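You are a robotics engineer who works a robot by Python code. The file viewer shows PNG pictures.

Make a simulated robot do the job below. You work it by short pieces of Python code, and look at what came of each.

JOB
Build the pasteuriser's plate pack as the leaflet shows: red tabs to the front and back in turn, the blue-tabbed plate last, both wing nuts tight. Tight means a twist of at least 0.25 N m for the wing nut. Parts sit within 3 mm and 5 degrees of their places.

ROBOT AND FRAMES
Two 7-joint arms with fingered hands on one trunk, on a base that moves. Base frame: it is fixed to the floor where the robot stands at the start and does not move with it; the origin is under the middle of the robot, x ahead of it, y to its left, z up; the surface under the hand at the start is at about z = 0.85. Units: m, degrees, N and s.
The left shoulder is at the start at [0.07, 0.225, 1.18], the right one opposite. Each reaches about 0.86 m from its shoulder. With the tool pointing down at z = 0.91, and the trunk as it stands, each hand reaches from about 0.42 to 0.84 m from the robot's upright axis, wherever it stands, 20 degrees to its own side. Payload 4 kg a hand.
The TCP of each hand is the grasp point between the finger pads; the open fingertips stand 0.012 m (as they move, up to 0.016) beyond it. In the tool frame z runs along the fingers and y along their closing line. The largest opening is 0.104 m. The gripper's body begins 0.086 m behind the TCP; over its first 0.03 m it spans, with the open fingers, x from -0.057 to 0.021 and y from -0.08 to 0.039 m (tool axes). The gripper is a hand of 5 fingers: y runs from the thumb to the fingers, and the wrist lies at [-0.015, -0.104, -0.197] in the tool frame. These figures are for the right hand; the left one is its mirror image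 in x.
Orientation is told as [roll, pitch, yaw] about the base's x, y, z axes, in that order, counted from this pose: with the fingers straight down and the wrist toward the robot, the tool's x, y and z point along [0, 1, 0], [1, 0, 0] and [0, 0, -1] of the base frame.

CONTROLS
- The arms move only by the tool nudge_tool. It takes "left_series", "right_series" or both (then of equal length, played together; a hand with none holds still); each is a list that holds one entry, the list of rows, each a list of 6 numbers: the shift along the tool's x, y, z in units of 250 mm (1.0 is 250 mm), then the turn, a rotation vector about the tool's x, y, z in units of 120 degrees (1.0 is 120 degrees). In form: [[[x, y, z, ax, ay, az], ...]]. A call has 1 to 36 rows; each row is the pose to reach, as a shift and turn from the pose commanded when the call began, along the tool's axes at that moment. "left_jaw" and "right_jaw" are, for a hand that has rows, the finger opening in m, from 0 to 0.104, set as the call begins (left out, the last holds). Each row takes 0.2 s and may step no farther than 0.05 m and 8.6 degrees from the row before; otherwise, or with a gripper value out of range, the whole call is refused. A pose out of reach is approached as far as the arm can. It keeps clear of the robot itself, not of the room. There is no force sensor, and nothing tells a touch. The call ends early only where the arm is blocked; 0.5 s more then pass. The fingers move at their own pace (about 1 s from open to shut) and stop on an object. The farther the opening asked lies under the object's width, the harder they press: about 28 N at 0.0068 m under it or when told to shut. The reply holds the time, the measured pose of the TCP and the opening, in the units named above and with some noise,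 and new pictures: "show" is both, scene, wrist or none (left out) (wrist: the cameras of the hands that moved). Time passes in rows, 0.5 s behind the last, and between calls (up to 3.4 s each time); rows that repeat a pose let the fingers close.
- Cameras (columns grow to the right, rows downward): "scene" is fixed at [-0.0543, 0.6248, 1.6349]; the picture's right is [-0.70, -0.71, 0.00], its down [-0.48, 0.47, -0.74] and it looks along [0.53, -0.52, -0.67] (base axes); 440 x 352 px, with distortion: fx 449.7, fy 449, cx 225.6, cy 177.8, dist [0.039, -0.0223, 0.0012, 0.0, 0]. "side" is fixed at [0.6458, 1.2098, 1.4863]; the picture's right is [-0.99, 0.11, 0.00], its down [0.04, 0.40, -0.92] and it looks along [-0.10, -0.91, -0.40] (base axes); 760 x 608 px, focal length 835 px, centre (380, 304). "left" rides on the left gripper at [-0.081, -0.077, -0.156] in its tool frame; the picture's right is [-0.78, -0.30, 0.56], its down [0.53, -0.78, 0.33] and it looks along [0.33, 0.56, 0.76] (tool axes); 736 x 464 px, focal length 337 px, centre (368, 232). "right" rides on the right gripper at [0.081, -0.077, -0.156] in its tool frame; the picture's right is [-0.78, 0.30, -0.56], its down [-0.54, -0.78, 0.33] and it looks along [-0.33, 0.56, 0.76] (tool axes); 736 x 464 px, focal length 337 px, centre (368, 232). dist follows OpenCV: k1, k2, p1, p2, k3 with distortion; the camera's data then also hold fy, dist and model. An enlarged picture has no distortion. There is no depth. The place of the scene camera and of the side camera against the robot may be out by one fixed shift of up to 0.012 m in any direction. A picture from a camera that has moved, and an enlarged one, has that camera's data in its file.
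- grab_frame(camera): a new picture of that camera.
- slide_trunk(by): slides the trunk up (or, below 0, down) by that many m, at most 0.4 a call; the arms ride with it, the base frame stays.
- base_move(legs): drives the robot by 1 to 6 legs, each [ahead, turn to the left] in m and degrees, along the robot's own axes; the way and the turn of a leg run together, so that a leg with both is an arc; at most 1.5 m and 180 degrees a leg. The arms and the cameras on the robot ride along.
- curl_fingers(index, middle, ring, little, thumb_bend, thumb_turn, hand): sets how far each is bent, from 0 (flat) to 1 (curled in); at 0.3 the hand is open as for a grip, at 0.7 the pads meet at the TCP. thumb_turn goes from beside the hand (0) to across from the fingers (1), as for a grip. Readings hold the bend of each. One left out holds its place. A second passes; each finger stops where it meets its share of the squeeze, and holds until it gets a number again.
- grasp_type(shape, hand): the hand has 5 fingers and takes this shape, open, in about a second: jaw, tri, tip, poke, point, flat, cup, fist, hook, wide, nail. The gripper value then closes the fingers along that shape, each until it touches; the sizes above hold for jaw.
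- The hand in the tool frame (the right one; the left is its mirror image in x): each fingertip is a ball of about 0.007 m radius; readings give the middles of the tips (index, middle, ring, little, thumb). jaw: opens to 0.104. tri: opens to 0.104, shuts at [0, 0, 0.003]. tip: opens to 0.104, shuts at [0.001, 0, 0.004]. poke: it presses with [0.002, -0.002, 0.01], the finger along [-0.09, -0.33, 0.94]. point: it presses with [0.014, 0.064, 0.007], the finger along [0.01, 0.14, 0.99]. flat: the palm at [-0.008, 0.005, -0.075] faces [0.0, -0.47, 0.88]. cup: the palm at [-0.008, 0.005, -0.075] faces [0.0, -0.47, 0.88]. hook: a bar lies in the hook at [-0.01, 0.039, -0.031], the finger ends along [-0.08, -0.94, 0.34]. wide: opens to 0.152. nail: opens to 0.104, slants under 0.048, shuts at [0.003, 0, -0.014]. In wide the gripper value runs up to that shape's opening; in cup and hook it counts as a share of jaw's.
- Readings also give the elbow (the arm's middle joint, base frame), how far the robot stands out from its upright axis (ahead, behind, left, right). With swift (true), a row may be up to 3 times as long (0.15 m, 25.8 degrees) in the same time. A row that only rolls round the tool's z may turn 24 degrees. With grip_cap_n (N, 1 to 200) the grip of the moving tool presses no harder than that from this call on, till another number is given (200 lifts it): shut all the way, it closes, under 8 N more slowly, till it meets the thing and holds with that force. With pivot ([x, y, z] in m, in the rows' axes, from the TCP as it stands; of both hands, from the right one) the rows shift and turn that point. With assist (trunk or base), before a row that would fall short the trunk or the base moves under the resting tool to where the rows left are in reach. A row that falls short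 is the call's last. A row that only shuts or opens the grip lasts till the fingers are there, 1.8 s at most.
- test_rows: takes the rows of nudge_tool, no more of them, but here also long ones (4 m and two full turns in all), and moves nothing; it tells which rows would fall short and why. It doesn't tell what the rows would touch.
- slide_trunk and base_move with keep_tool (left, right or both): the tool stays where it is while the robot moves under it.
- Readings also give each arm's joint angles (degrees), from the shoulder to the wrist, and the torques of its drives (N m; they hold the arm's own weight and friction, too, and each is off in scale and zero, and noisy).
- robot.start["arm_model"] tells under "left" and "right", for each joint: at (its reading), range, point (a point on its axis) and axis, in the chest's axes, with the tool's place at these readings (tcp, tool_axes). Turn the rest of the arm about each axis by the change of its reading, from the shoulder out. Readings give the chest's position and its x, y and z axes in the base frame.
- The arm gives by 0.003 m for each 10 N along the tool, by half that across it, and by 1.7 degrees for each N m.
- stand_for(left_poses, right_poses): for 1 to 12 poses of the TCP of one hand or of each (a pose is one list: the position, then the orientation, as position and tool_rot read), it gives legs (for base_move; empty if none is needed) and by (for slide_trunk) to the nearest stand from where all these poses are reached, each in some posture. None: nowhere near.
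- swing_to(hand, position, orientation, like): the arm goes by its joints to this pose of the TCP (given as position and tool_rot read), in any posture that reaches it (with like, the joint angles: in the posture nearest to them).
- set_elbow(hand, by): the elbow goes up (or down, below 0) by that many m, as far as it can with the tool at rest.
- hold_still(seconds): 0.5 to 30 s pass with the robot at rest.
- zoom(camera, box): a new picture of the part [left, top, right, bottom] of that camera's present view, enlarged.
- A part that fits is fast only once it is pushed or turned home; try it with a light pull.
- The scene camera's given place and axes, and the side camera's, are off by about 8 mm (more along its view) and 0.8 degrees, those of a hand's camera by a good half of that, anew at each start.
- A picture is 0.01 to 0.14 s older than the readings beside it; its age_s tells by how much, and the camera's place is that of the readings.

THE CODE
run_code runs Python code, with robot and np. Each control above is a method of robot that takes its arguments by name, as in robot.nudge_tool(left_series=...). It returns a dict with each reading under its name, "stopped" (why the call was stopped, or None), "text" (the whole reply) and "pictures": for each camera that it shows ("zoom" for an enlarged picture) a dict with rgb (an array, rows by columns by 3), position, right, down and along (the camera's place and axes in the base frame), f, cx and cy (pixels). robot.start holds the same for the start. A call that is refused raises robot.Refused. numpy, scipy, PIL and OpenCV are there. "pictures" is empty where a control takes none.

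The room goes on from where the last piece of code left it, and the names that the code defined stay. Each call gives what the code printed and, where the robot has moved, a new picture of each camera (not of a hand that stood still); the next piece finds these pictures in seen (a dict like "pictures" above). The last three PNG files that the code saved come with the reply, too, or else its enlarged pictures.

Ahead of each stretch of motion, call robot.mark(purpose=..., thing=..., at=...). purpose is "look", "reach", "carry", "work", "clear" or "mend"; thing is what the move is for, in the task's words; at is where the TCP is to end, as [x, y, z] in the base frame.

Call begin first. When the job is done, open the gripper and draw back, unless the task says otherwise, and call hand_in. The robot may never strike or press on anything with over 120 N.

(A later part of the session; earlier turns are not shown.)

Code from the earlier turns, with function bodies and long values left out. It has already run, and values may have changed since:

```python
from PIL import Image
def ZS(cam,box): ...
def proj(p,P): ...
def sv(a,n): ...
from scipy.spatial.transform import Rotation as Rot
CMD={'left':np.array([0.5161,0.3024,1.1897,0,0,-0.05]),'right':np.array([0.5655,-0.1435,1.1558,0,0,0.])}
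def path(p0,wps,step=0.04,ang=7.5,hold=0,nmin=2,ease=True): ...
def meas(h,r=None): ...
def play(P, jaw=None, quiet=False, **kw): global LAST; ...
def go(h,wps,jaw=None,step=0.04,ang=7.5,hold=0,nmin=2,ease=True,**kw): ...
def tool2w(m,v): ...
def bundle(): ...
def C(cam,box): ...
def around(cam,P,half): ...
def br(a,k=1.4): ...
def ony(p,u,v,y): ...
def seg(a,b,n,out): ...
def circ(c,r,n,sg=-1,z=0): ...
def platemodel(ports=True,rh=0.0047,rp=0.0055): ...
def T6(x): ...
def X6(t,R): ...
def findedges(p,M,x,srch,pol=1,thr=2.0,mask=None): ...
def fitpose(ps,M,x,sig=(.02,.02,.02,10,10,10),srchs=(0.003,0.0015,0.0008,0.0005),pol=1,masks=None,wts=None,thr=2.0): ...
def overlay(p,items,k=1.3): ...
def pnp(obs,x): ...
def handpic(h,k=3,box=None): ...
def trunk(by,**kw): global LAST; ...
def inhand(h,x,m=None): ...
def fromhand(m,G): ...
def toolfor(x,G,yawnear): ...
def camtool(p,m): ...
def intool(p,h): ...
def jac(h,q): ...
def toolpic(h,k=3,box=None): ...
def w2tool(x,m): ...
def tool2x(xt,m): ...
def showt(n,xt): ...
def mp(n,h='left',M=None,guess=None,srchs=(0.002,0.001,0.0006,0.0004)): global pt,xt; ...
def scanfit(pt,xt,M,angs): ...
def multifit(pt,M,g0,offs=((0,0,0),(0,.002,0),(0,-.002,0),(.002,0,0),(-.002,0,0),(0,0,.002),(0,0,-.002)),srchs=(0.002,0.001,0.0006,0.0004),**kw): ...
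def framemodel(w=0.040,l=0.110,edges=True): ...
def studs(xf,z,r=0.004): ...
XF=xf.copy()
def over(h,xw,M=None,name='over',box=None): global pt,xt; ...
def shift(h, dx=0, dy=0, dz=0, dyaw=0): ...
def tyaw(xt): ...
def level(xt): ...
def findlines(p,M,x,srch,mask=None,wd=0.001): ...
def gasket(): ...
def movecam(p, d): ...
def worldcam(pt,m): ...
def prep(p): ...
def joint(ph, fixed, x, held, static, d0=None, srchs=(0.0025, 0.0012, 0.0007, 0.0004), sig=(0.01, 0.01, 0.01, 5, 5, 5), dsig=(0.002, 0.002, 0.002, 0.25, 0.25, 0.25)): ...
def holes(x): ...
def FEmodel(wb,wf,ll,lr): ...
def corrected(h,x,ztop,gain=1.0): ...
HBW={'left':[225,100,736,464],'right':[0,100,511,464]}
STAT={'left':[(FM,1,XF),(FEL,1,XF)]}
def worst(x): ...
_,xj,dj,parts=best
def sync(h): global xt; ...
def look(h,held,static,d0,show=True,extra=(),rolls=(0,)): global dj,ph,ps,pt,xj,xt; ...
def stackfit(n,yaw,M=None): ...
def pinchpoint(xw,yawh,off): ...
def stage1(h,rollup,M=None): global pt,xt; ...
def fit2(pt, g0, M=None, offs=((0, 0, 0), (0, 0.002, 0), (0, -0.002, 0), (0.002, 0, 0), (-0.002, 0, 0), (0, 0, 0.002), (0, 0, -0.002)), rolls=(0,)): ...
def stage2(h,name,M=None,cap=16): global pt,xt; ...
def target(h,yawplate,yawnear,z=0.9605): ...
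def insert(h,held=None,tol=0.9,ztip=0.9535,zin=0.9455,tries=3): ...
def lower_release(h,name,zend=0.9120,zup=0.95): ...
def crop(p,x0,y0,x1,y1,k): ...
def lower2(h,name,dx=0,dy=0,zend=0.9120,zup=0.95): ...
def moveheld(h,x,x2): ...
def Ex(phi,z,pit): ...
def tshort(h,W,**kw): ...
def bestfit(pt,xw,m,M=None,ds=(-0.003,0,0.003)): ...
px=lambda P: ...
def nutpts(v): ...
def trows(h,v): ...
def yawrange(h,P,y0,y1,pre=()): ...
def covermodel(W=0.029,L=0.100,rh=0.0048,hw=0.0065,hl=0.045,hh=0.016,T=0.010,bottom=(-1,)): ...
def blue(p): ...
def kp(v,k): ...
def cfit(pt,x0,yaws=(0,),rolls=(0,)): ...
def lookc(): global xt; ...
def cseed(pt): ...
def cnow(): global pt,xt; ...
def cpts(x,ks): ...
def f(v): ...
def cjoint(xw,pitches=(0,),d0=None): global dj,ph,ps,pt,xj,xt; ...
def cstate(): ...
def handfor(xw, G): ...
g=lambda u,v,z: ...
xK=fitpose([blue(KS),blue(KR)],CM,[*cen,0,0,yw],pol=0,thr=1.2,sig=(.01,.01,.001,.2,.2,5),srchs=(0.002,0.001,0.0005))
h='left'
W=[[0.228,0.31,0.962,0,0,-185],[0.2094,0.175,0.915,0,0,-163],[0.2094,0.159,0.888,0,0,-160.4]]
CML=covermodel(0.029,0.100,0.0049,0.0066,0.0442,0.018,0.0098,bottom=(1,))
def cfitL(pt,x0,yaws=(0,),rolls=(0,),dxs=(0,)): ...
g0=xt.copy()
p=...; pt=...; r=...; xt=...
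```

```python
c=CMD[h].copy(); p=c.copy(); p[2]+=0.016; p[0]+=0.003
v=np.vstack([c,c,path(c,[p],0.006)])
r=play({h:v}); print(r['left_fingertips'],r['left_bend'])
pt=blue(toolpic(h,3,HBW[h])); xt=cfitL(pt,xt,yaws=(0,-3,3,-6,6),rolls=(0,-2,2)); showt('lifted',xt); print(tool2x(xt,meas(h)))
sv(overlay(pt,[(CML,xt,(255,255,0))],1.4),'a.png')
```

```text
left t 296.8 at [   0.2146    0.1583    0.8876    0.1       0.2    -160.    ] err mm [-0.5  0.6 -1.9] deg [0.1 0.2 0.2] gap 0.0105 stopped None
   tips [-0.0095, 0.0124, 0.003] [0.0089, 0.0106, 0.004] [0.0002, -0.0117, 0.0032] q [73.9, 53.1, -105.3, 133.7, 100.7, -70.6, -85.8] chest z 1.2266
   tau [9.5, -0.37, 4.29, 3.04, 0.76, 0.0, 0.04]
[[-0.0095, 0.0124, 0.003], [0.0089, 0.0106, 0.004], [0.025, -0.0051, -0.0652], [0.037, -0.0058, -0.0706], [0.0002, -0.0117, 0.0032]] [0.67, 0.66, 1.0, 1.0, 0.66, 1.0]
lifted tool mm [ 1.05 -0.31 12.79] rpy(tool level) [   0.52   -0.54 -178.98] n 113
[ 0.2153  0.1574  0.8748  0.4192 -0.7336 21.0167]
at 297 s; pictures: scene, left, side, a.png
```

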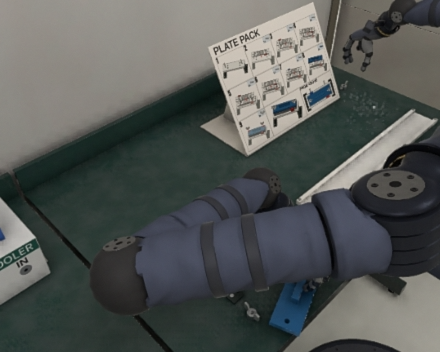

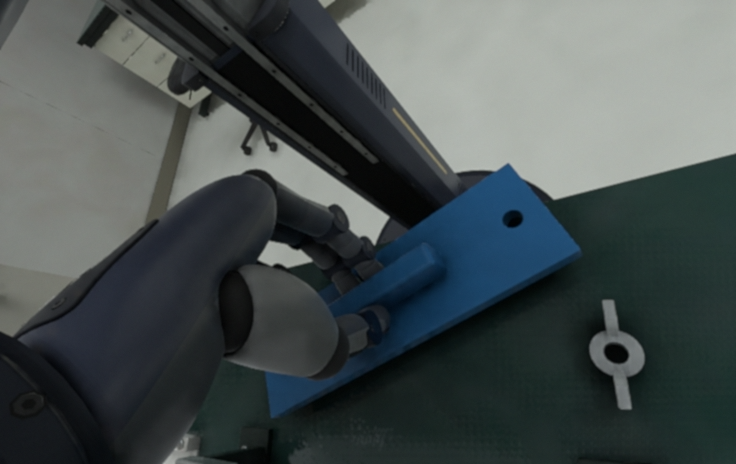

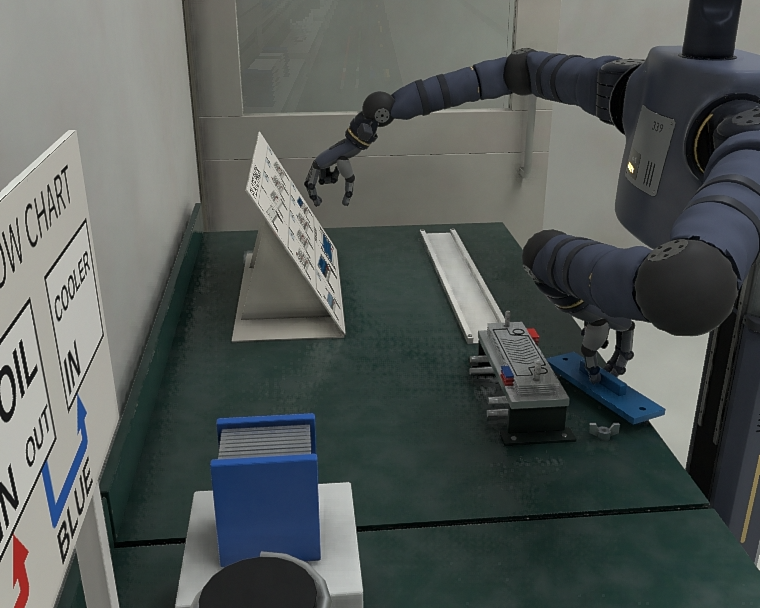

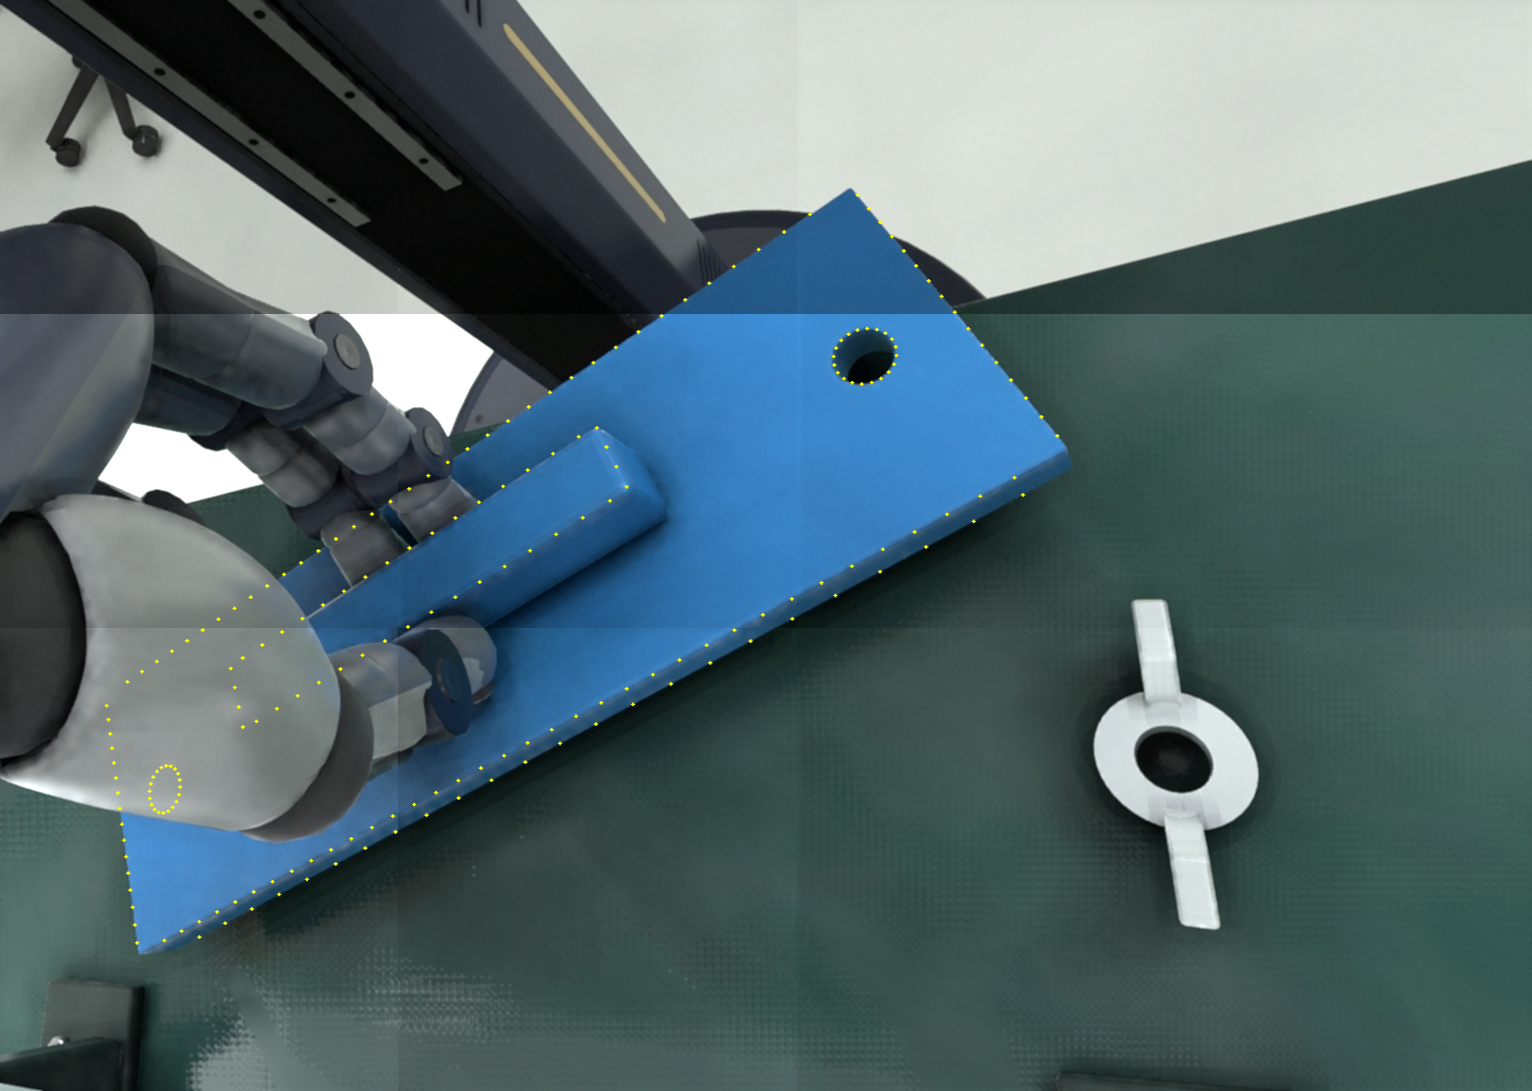

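```python
robot.mark(purpose='carry',thing='cover',at=[0.336,0.144,0.951])
d=np.array([-0.001,0.0038,0]); tg=toolfor([XF[0]-d[0]+0.0003,XF[1]-d[1],0.9705,0,0,XF[5]],T6(xt),-180); print(tg)
WP=[[0.219,0.156,0.925,0,0,-166],[0.242,0.152,0.978,0,0,-174],[0.295,0.147,0.994,tg[3],tg[4],tg[5]+1],tg]
t=tshort(h,WP,step=0.02,ang=4); print(t)
if 'short' not in t:
    r=go(h,WP,step=0.02,ang=4); print(r['left_fingertips'])
    HELDCL=[(covermodel(0.029,0.100,0.0049,0.0066,0.0442,0.018,0.0098,bottom=(1,)),0)]
    def lookL(d0):
        global xt
        p_=blue(toolpic(h,3,HBW[h])); xt=cfitL(p_,xt,yaws=(0,-2.5,2.5,-5,5),rolls=(0,-2,2)); showt('hand only',xt)
        look(h,HELDCL,STAT[h],d0)
    lookL(np.r_[d,0,0,0])
```

```text
[   0.3373    0.145     0.9833    0.5322   -0.526  -181.1161]
every row is in reach
left t 299.7 at [  0.337    0.1445   0.9823   0.4     -0.6    179.    ] err mm [-0.3 -0.5 -1. ] deg [-0.1 -0.1  0.1] gap 0.0105 stopped None
   tips [-0.0095, 0.0124, 0.003] [0.0091, 0.0119, 0.0037] [0.0002, -0.0117, 0.0032] q [86.5, 39.7, -95.0, 112.9, 120.5, -95.6, -107.6] chest z 1.2278
   tau [14.35, -1.49, 6.38, 0.28, 0.73, -0.35, 0.09]
[[-0.0095, 0.0124, 0.003], [0.0091, 0.0119, 0.0037], [0.0248, -0.0041, -0.065], [0.037, -0.0057, -0.0713], [0.0002, -0.0117, 0.0032]]
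hand only tool mm [ 1.62 -0.25 13.31] rpy(tool level) [  0.43  -0.84 179.96] n 99
pose [ 0.3362  0.1476  0.9692  0.2702 -0.5511 -1.1539] cam [-0.001   0.0045  0.0001  0.1788 -0.3096 -0.099 ] [94, 108, 41] 
 holes [array([ 1.57,  0.02, 18.68]), array([-1.58,  0.05, 17.89])]
 in hand tool mm [ 1.34 -0.26 13.28] rpy(tool level) [  0.49  -0.84 179.94] n 243
at 300 s; pictures: scene, left, side, a.png, b.png
```

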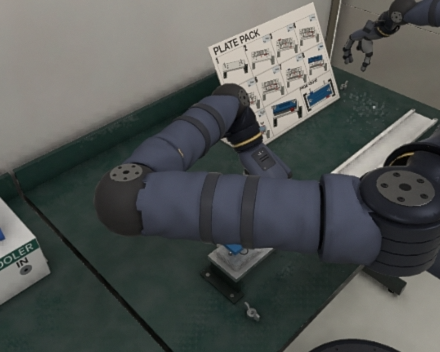

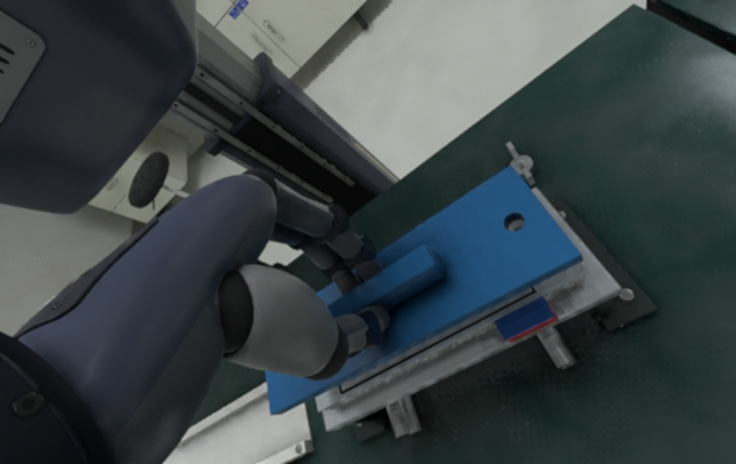

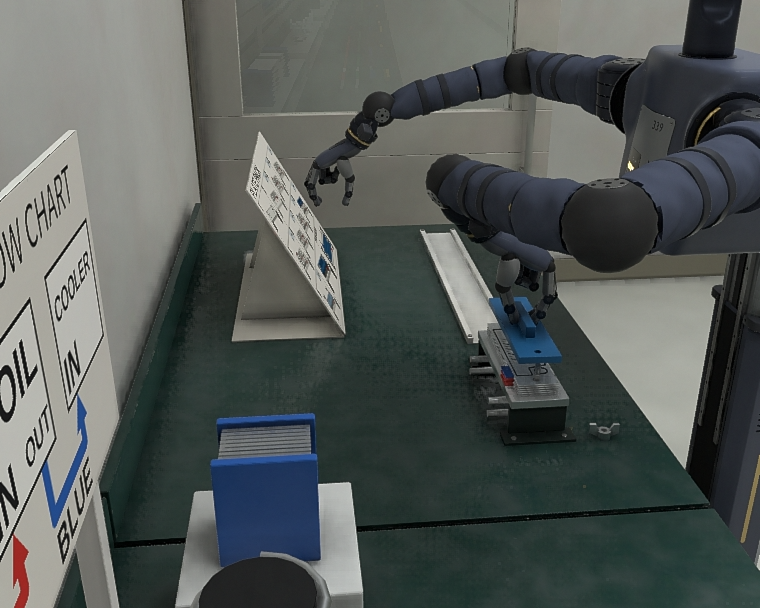

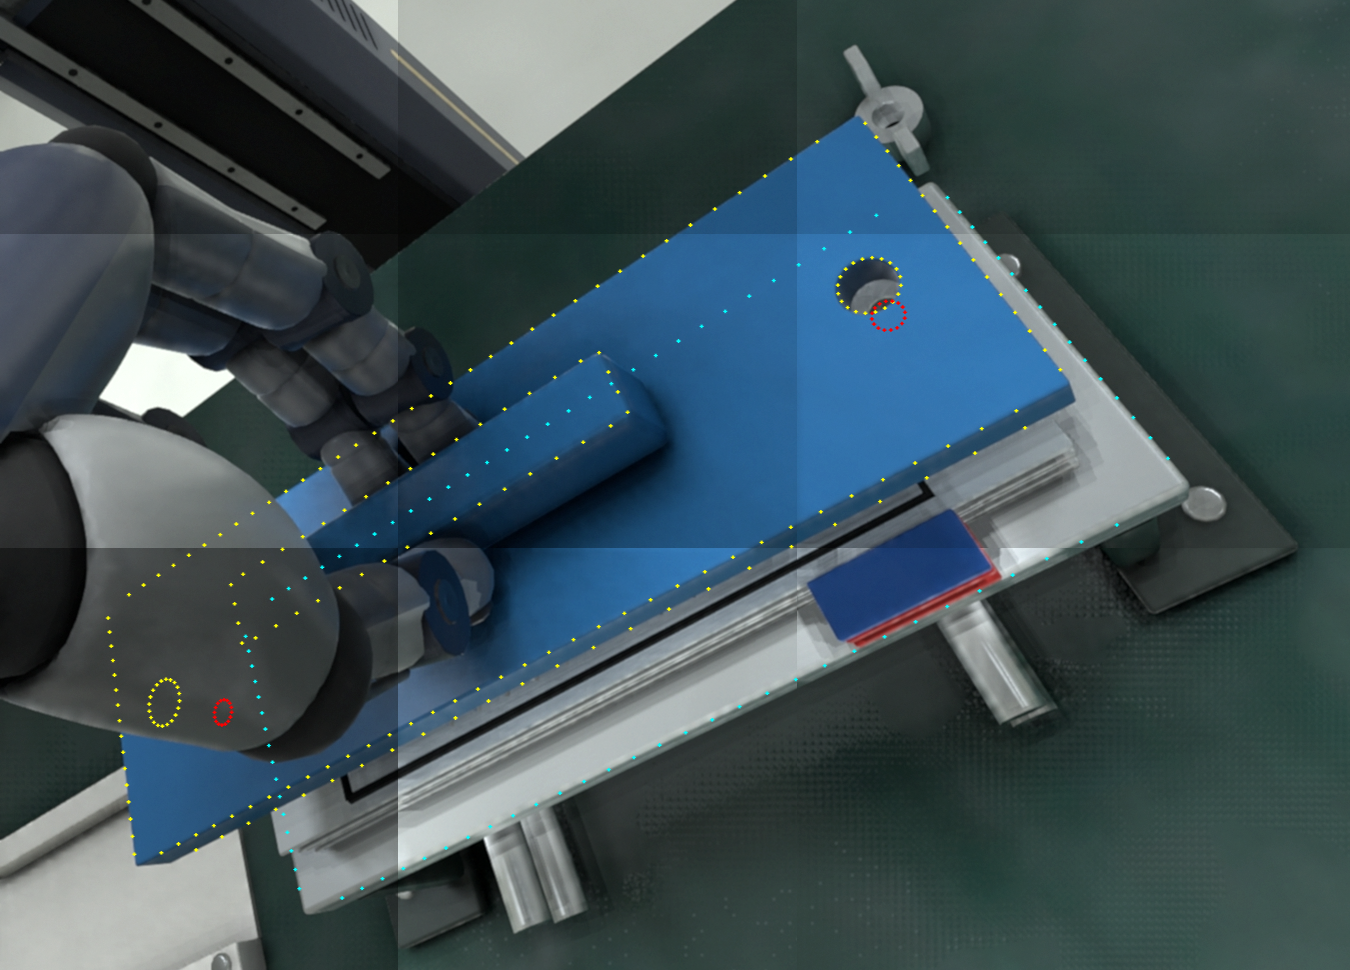

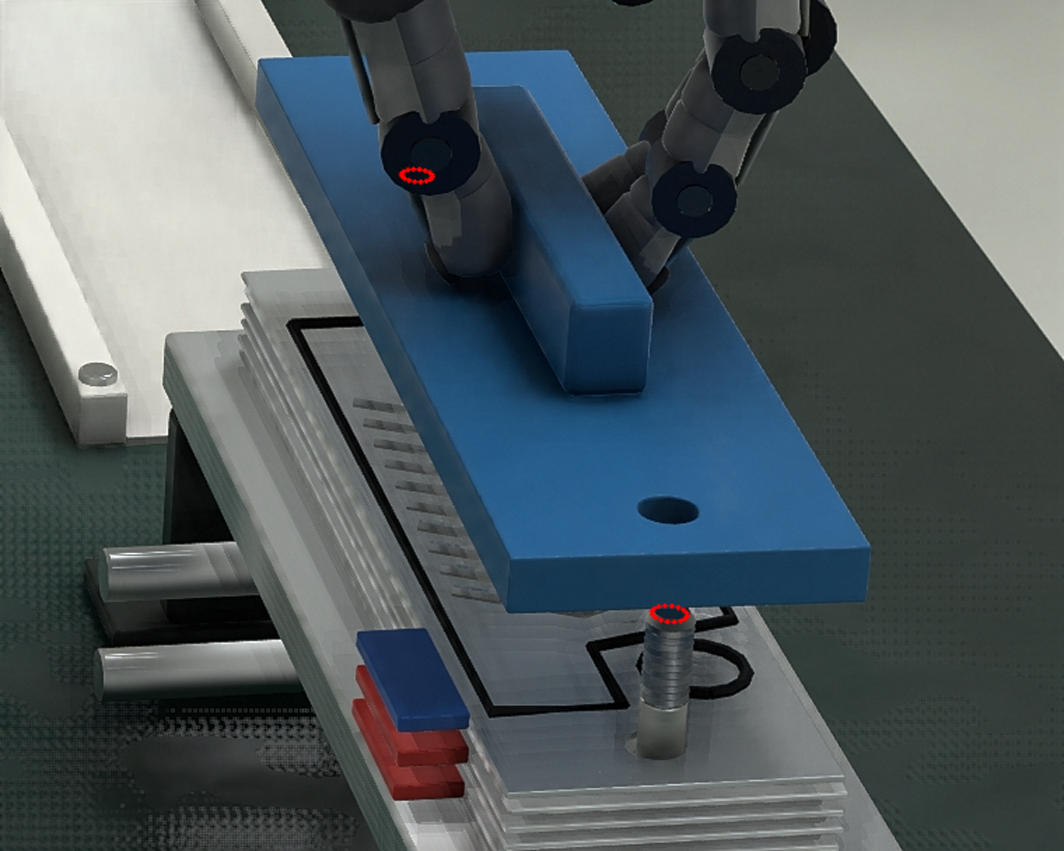

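```python
print(h, CMD, xj, dj)
p=corrected(h,xj,0.9635); print(np.round(p,4))
r=go(h,[p],step=0.003,ang=2)
print(r['text'][:600])
res=lookL(dj)
print(type(res), xj, dj)
```

```text
left {'left': array([   0.3373,    0.145 ,    0.9833,    0.5322,   -0.526 , -181.1161]), 'right': array([  0.575,  -0.565,   0.945,   0.   ,   0.   , -12.   ])} [ 0.3362  0.1476  0.9692  0.2702 -0.5511 -1.1539] [-0.001   0.0045  0.0001  0.1788 -0.3096 -0.099 ]
[   0.3375    0.145     0.9776    0.8021   -1.0772 -180.0629]
left t 300.3 at [  0.338    0.1461   0.9782   1.      -1.1    179.9   ] err mm [0.5 1.1 0.6] deg [ 0.2 -0.  -0. ] gap 0.0105 stopped None
   tips [-0.0095, 0.0124, 0.003] [0.0091, 0.0119, 0.0037] [0.0002, -0.0117, 0.0032] q [85.7, 40.0, -95.0, 112.2, 120.5, -95.1, -108.1] chest z 1.2278
   tau [14.04, -0.83, 6.62, 0.14, 0.72, -0.37, 0.01]
time: 300.3
left_position: [0.338, 0.1461, 0.9782]
left_tool_rot: [1.0, -1.1, 179.9]
left_finger_gap: 0.0105
left_shape: tri
left_bend: [0.67, 0.66, 1.0, 1.0, 0.66, 1.0]
left_fingertips: [[-0.0095, 0.0124, 0.003], [0.0091, 0.0119, 0.0037], [0.0248, -0.0041, -0.065], [0.037, -0.0057, -0.0713], [0.0002, -0.0117, 0.0032]]
left_joint angles: [85.7, 40.0, -95.0, 112.2, 120.5, -95.1, -108.1]
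left_joint torques: [14.04, -0.83, 6.62, 0.14, 0.72, -0.37, 0.01]
left_elbow: [0.3334, 0.4233, 1.2082]
right_position: [0.5781, -0.5653, 0.9452]
right_tool_rot: [-0.2, 0.0, -11.9]
right_finger_gap: 0.0441
right_
hand only tool mm [ 1.59 -0.26 13.34] rpy(tool level) [   0.62   -0.92 -179.95] n 90
pose [ 0.3364  0.1469  0.9641 -0.1582  0.0668 -0.2495] cam [-0.0016  0.0023 -0.0008  0.3186 -0.227  -0.2443] [83, 109, 45] 
 holes [array([ 0.42, -0.71, 12.91]), array([-0.03, -0.71, 13.39])]
 in hand tool mm [ 1.36 -0.23 13.34] rpy(tool level) [   0.52   -0.81 -179.92] n 237
<class 'NoneType'> [ 0.3364  0.1469  0.9641 -0.1582  0.0668 -0.2495] [-0.0016  0.0023 -0.0008  0.3186 -0.227  -0.2443]
at 300 s; pictures: scene, left, side, a.png, b.png
```

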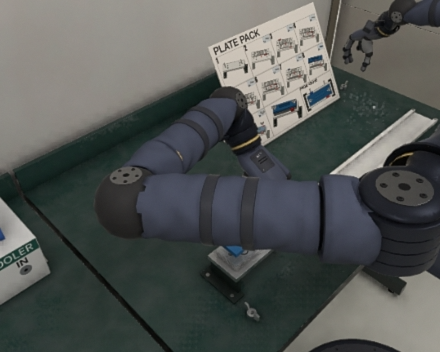

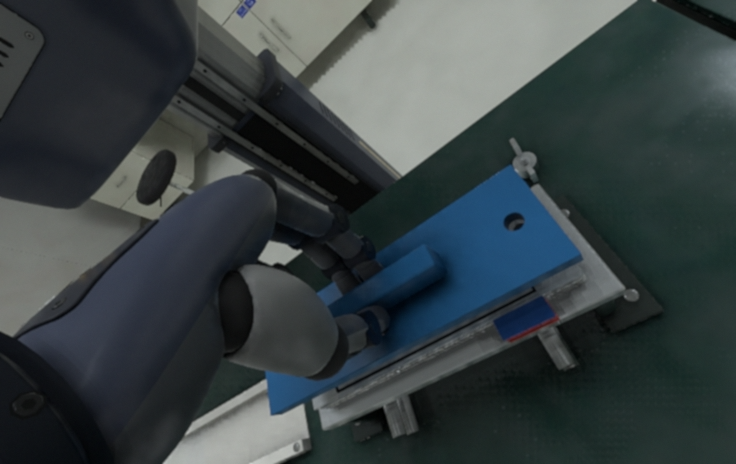

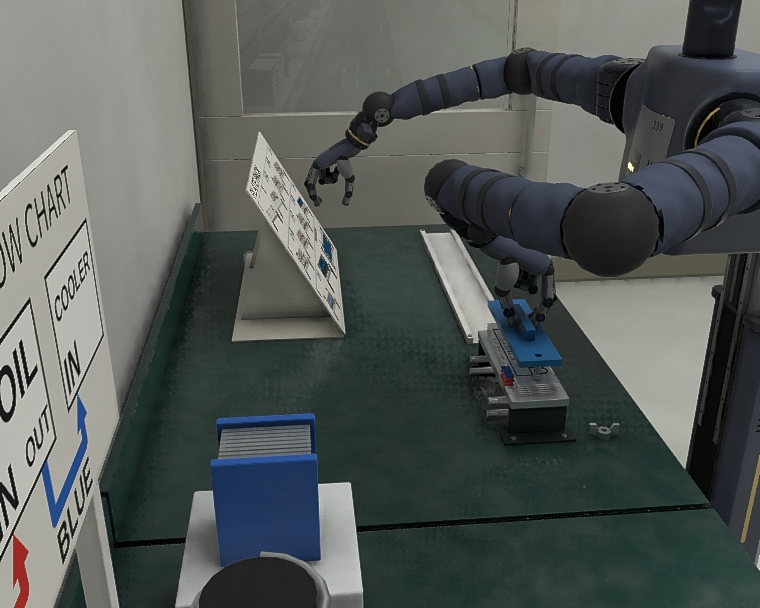

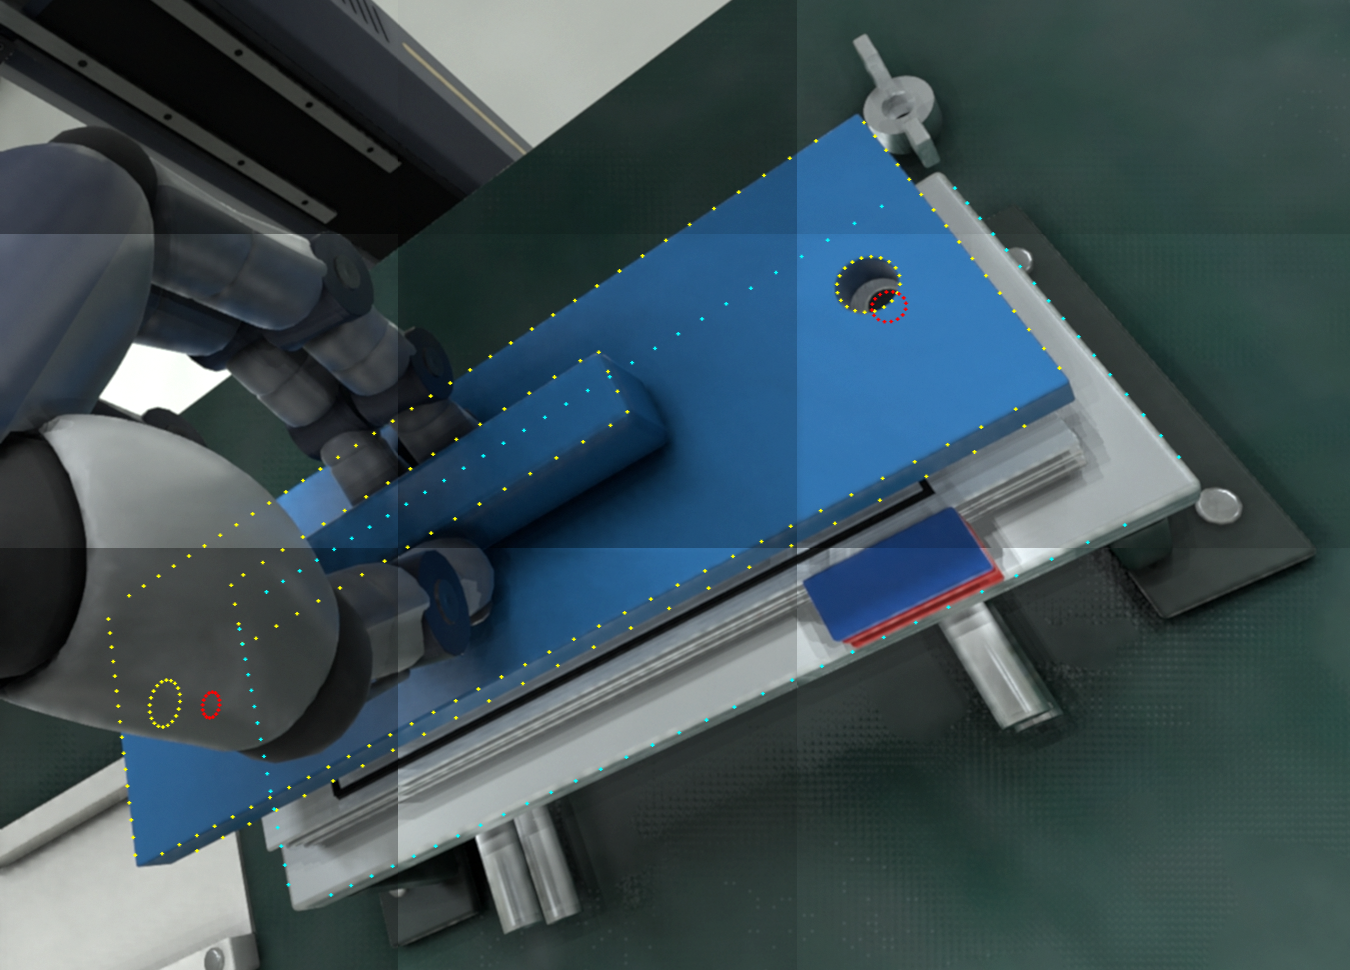

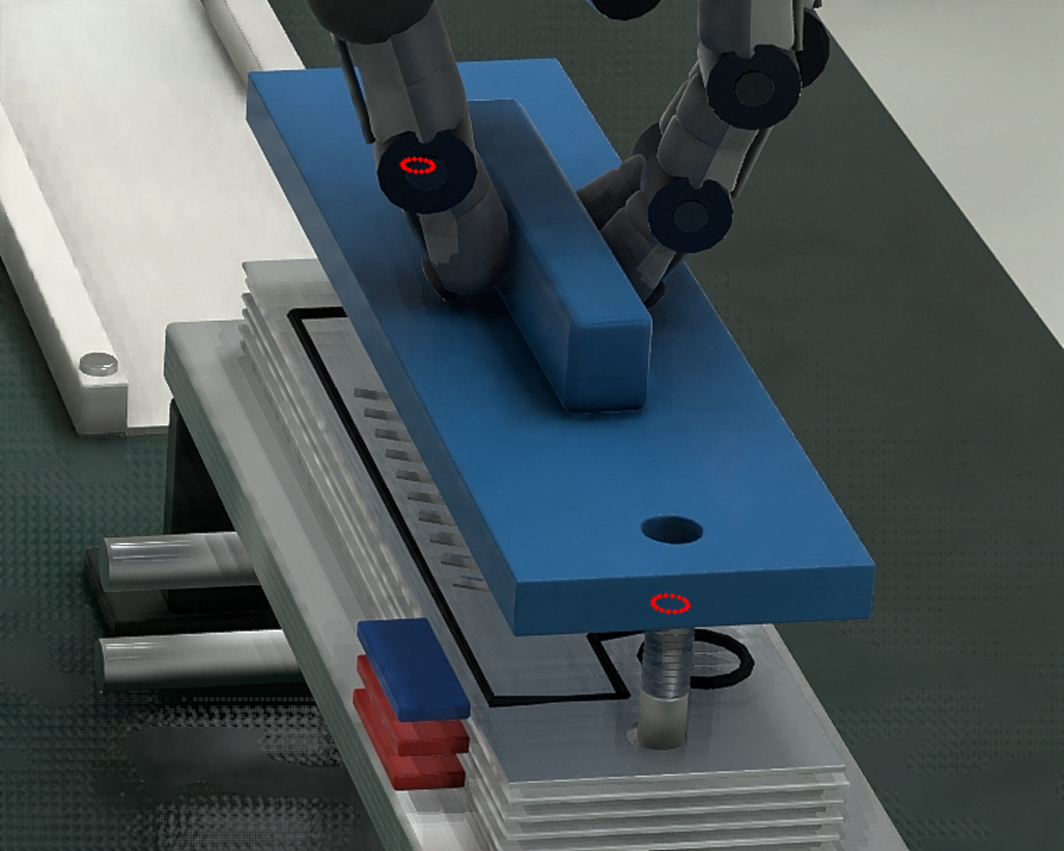

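```python
p=corrected(h,xj,0.9555); print(np.round(p,4))
r=go(h,[p],step=0.003,ang=2)
lookL(dj)
```

```text
[   0.3373    0.1457    0.969     0.6441   -1.0099 -179.906 ]
left t 301.8 at [   0.3378    0.1459    0.9676    0.6      -0.8    -179.7   ] err mm [ 0.5  0.2 -1.4] deg [-0.   0.2  0.2] gap 0.0105 stopped None
   tips [-0.0095, 0.0124, 0.003] [0.0091, 0.0119, 0.0037] [0.0002, -0.0117, 0.0032] q [84.8, 40.0, -95.5, 112.3, 119.1, -94.4, -107.8] chest z 1.2278
   tau [14.82, -0.41, 6.42, 0.49, 0.88, -0.57, 0.0]
hand only tool mm [ 1.67 -0.4  13.16] rpy(tool level) [  0.92  -1.08 179.85] n 105
pose [ 0.3363  0.1479  0.9549  0.2571 -0.4863  0.1409] cam [-0.0018  0.0034  0.0005  0.1761 -0.3643 -0.1049] [85, 111, 44] 
 holes [array([-0.26,  0.27,  4.36]), array([0.45, 0.27, 3.6 ])]
 in hand tool mm [ 1.37 -0.3  13.27] rpy(tool level) [  0.68  -0.92 179.94] n 240
at 302 s; pictures: scene, left, side, a.png, b.png
```

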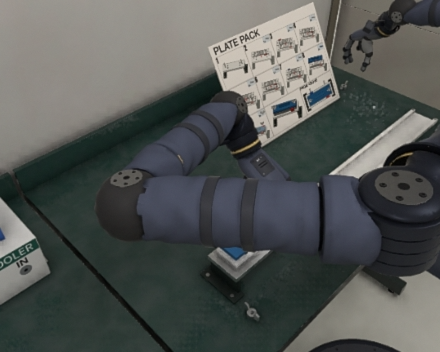

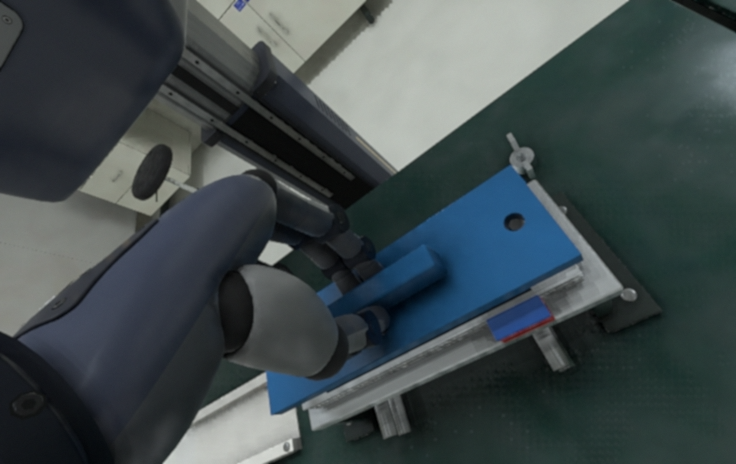

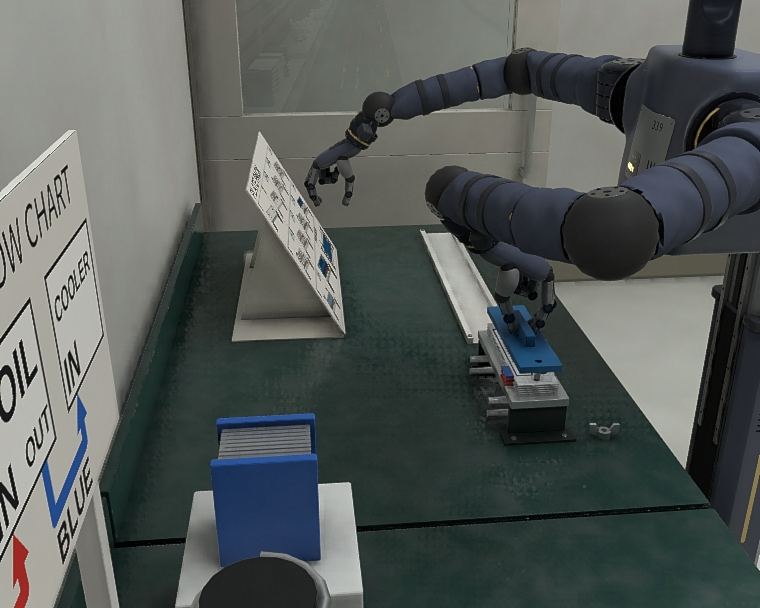

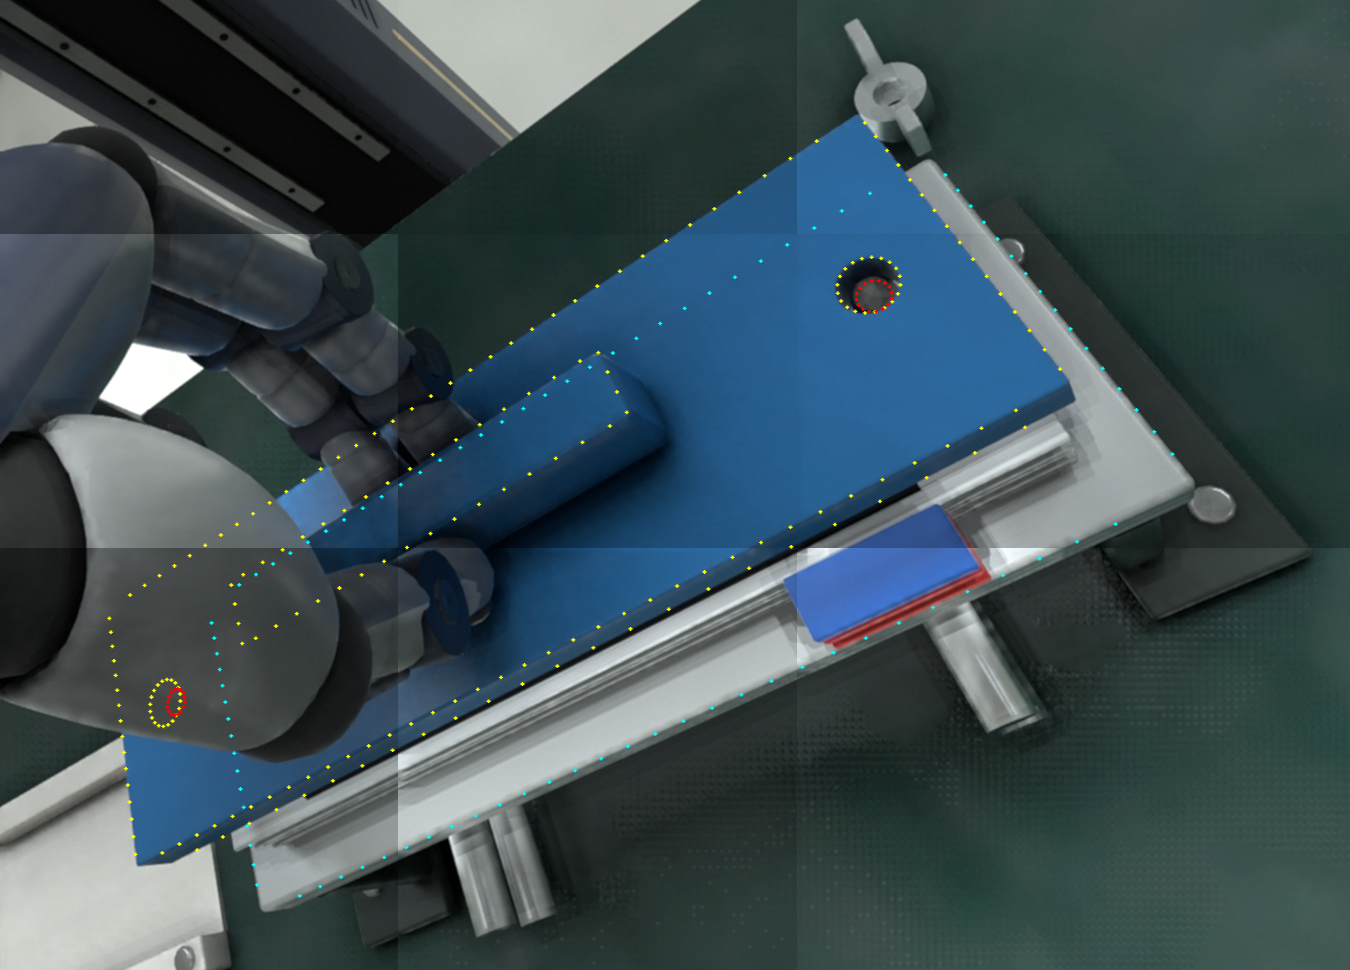

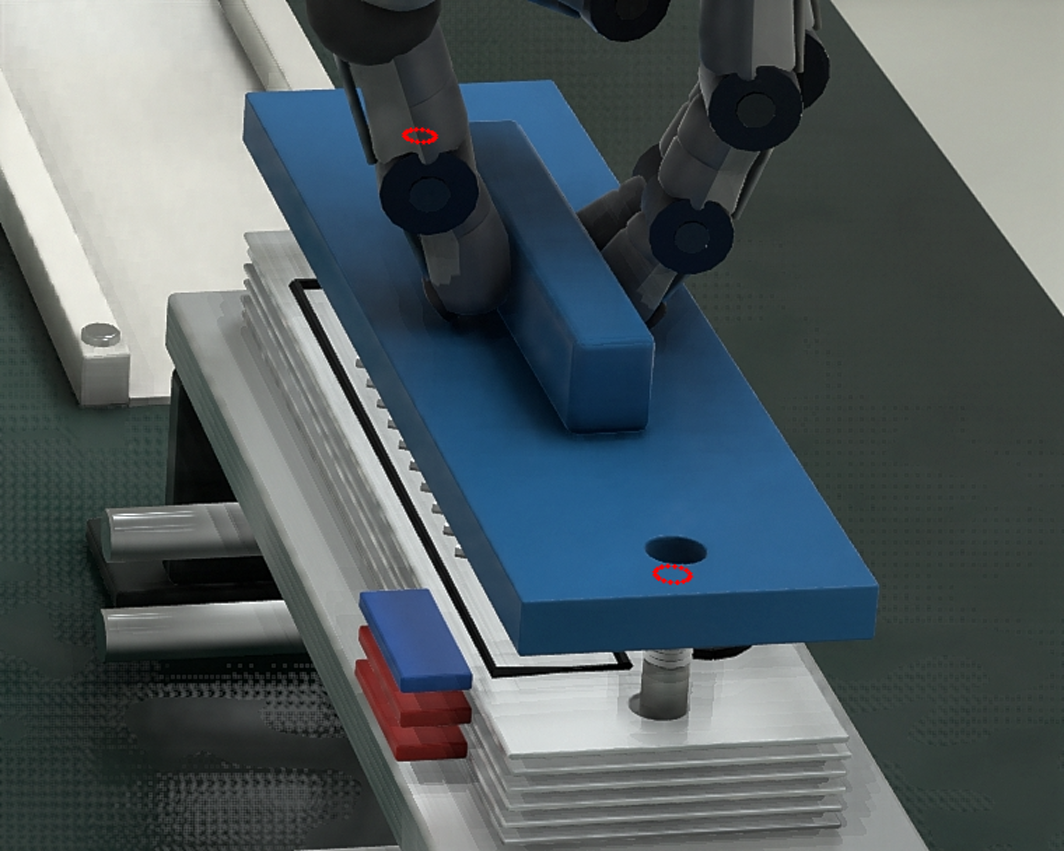

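```python
p=CMD['left'].copy(); p[2]-=0.0165; print(np.round(p,4))
r=go(h,[p],step=0.004,ang=2)
lookL(dj)
```

```text
[   0.3373    0.1457    0.9525    0.6441   -1.0099 -179.906 ]
left t 303.5 at [   0.3386    0.1454    0.9525    0.7      -0.9    -179.9   ] err mm [ 1.3 -0.3  0. ] deg [0.1 0.1 0. ] gap 0.0106 stopped None
   tips [-0.0095, 0.0124, 0.003] [0.0091, 0.0119, 0.0037] [0.0002, -0.0117, 0.0032] q [82.9, 39.7, -96.2, 111.3, 117.1, -93.6, -109.0] chest z 1.2278
   tau [14.21, -1.4, 6.18, 0.31, 0.67, -0.37, 0.01]
hand only tool mm [ 1.45 -0.2  13.57] rpy(tool level) [   0.4    -0.87 -179.93] n 89
pose [ 0.3369  0.1478  0.9386 -0.1026 -0.1526  0.0445] cam [-0.0018  0.0037 -0.0005  0.2114 -0.1592 -0.1165] [92, 98, 44] 
 holes [array([  0.52,   0.23, -12.48]), array([  0.94,   0.23, -12.17])]
 in hand tool mm [ 1.19 -0.24 13.42] rpy(tool level) [   0.39   -0.89 -179.95] n 234
at 303 s; pictures: scene, left, side, a.png, b.png
```

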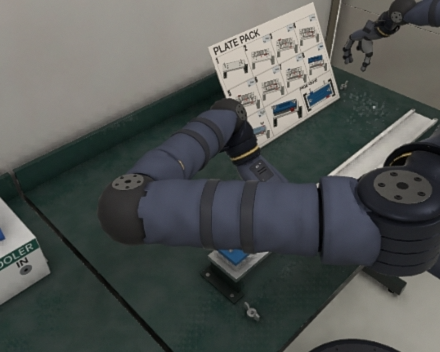

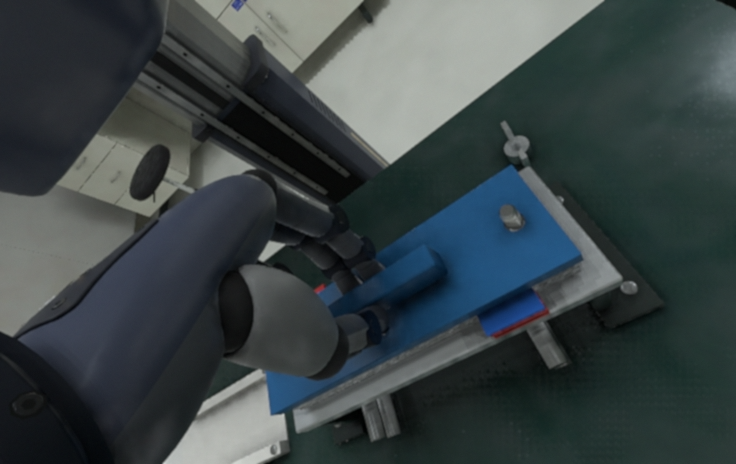

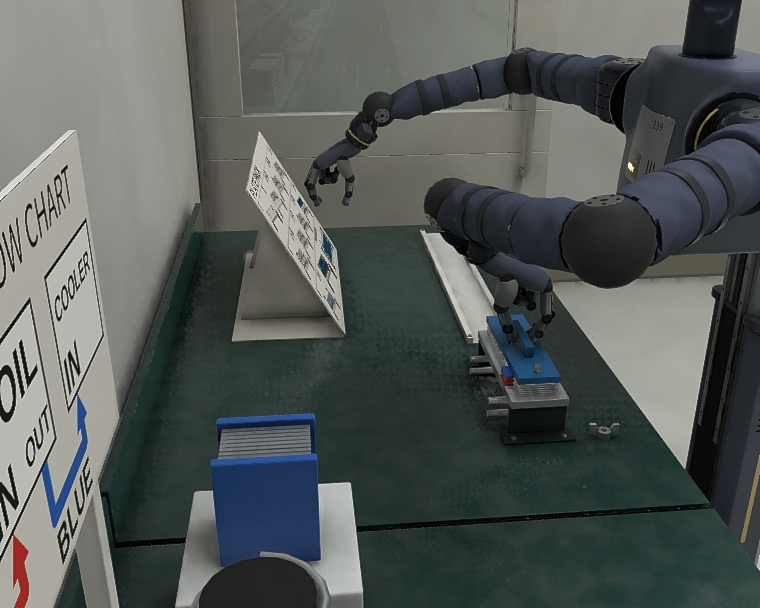

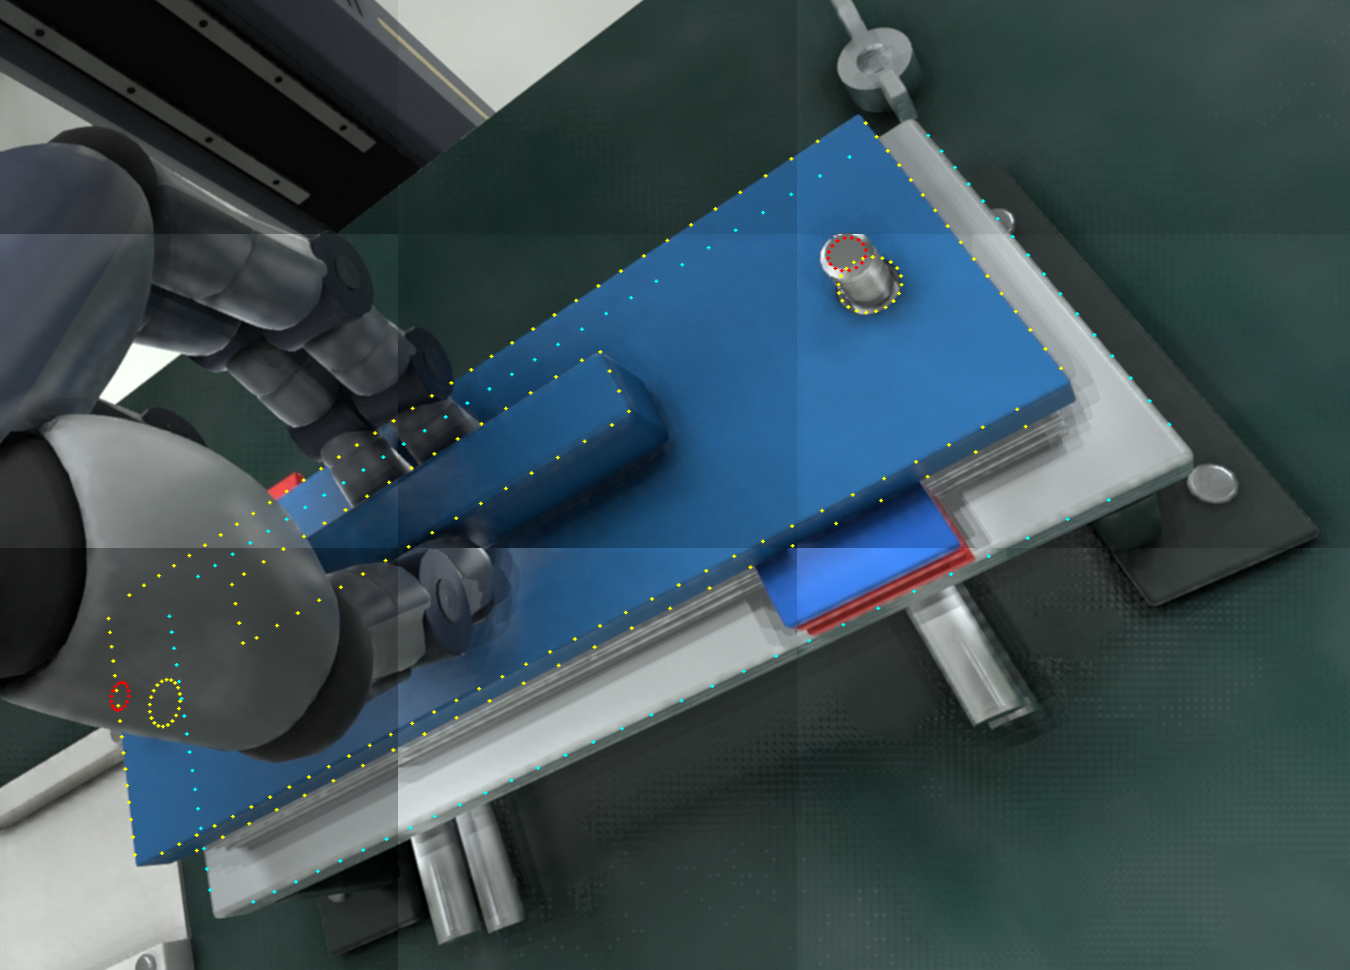

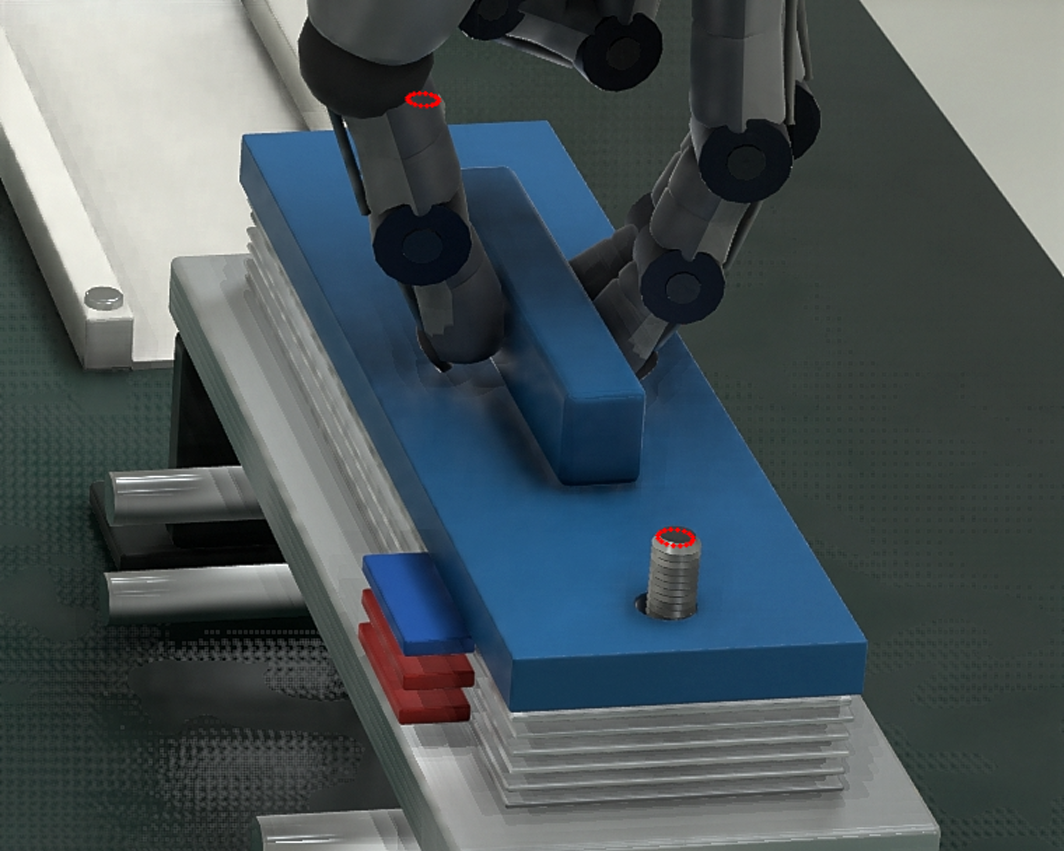

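```python
import inspect
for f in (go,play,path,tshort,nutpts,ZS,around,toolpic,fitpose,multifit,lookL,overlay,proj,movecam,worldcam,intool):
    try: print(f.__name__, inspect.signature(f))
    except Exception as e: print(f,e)
W=[[0.337,0.146,0.982,0,0,-178],[0.29,0.225,0.982,0,0,-135],[0.2461,0.2659,0.955,0,0,-110],[0.2461,0.2659,0.861,0,0,-110]]
print(tshort('left',W))
p=around('side',[0.336,0.145,1.02],60)
from PIL import Image
Image.fromarray(p['rgb']).save('a.png'); print(p['rgb'].shape); PZ=p
```

```text
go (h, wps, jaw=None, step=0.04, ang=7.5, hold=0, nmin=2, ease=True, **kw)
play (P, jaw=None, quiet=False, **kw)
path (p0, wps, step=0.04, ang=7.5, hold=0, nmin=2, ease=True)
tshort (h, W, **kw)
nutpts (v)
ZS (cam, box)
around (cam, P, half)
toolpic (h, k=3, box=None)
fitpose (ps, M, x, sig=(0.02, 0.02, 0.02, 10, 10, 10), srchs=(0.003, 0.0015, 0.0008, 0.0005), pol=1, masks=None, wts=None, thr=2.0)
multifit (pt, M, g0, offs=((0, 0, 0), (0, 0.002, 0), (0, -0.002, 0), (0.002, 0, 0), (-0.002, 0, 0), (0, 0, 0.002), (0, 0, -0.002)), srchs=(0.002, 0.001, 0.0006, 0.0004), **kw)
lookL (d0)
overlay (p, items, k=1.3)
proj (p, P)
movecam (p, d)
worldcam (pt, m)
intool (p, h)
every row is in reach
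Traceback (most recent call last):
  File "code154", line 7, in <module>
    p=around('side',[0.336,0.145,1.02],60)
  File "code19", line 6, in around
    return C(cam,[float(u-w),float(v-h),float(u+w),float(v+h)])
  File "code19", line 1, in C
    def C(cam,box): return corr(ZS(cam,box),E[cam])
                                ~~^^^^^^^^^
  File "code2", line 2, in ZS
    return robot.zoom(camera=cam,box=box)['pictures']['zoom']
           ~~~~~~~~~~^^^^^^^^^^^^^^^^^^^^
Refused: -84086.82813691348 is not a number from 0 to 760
at 303 s; pictures: scene, side
```

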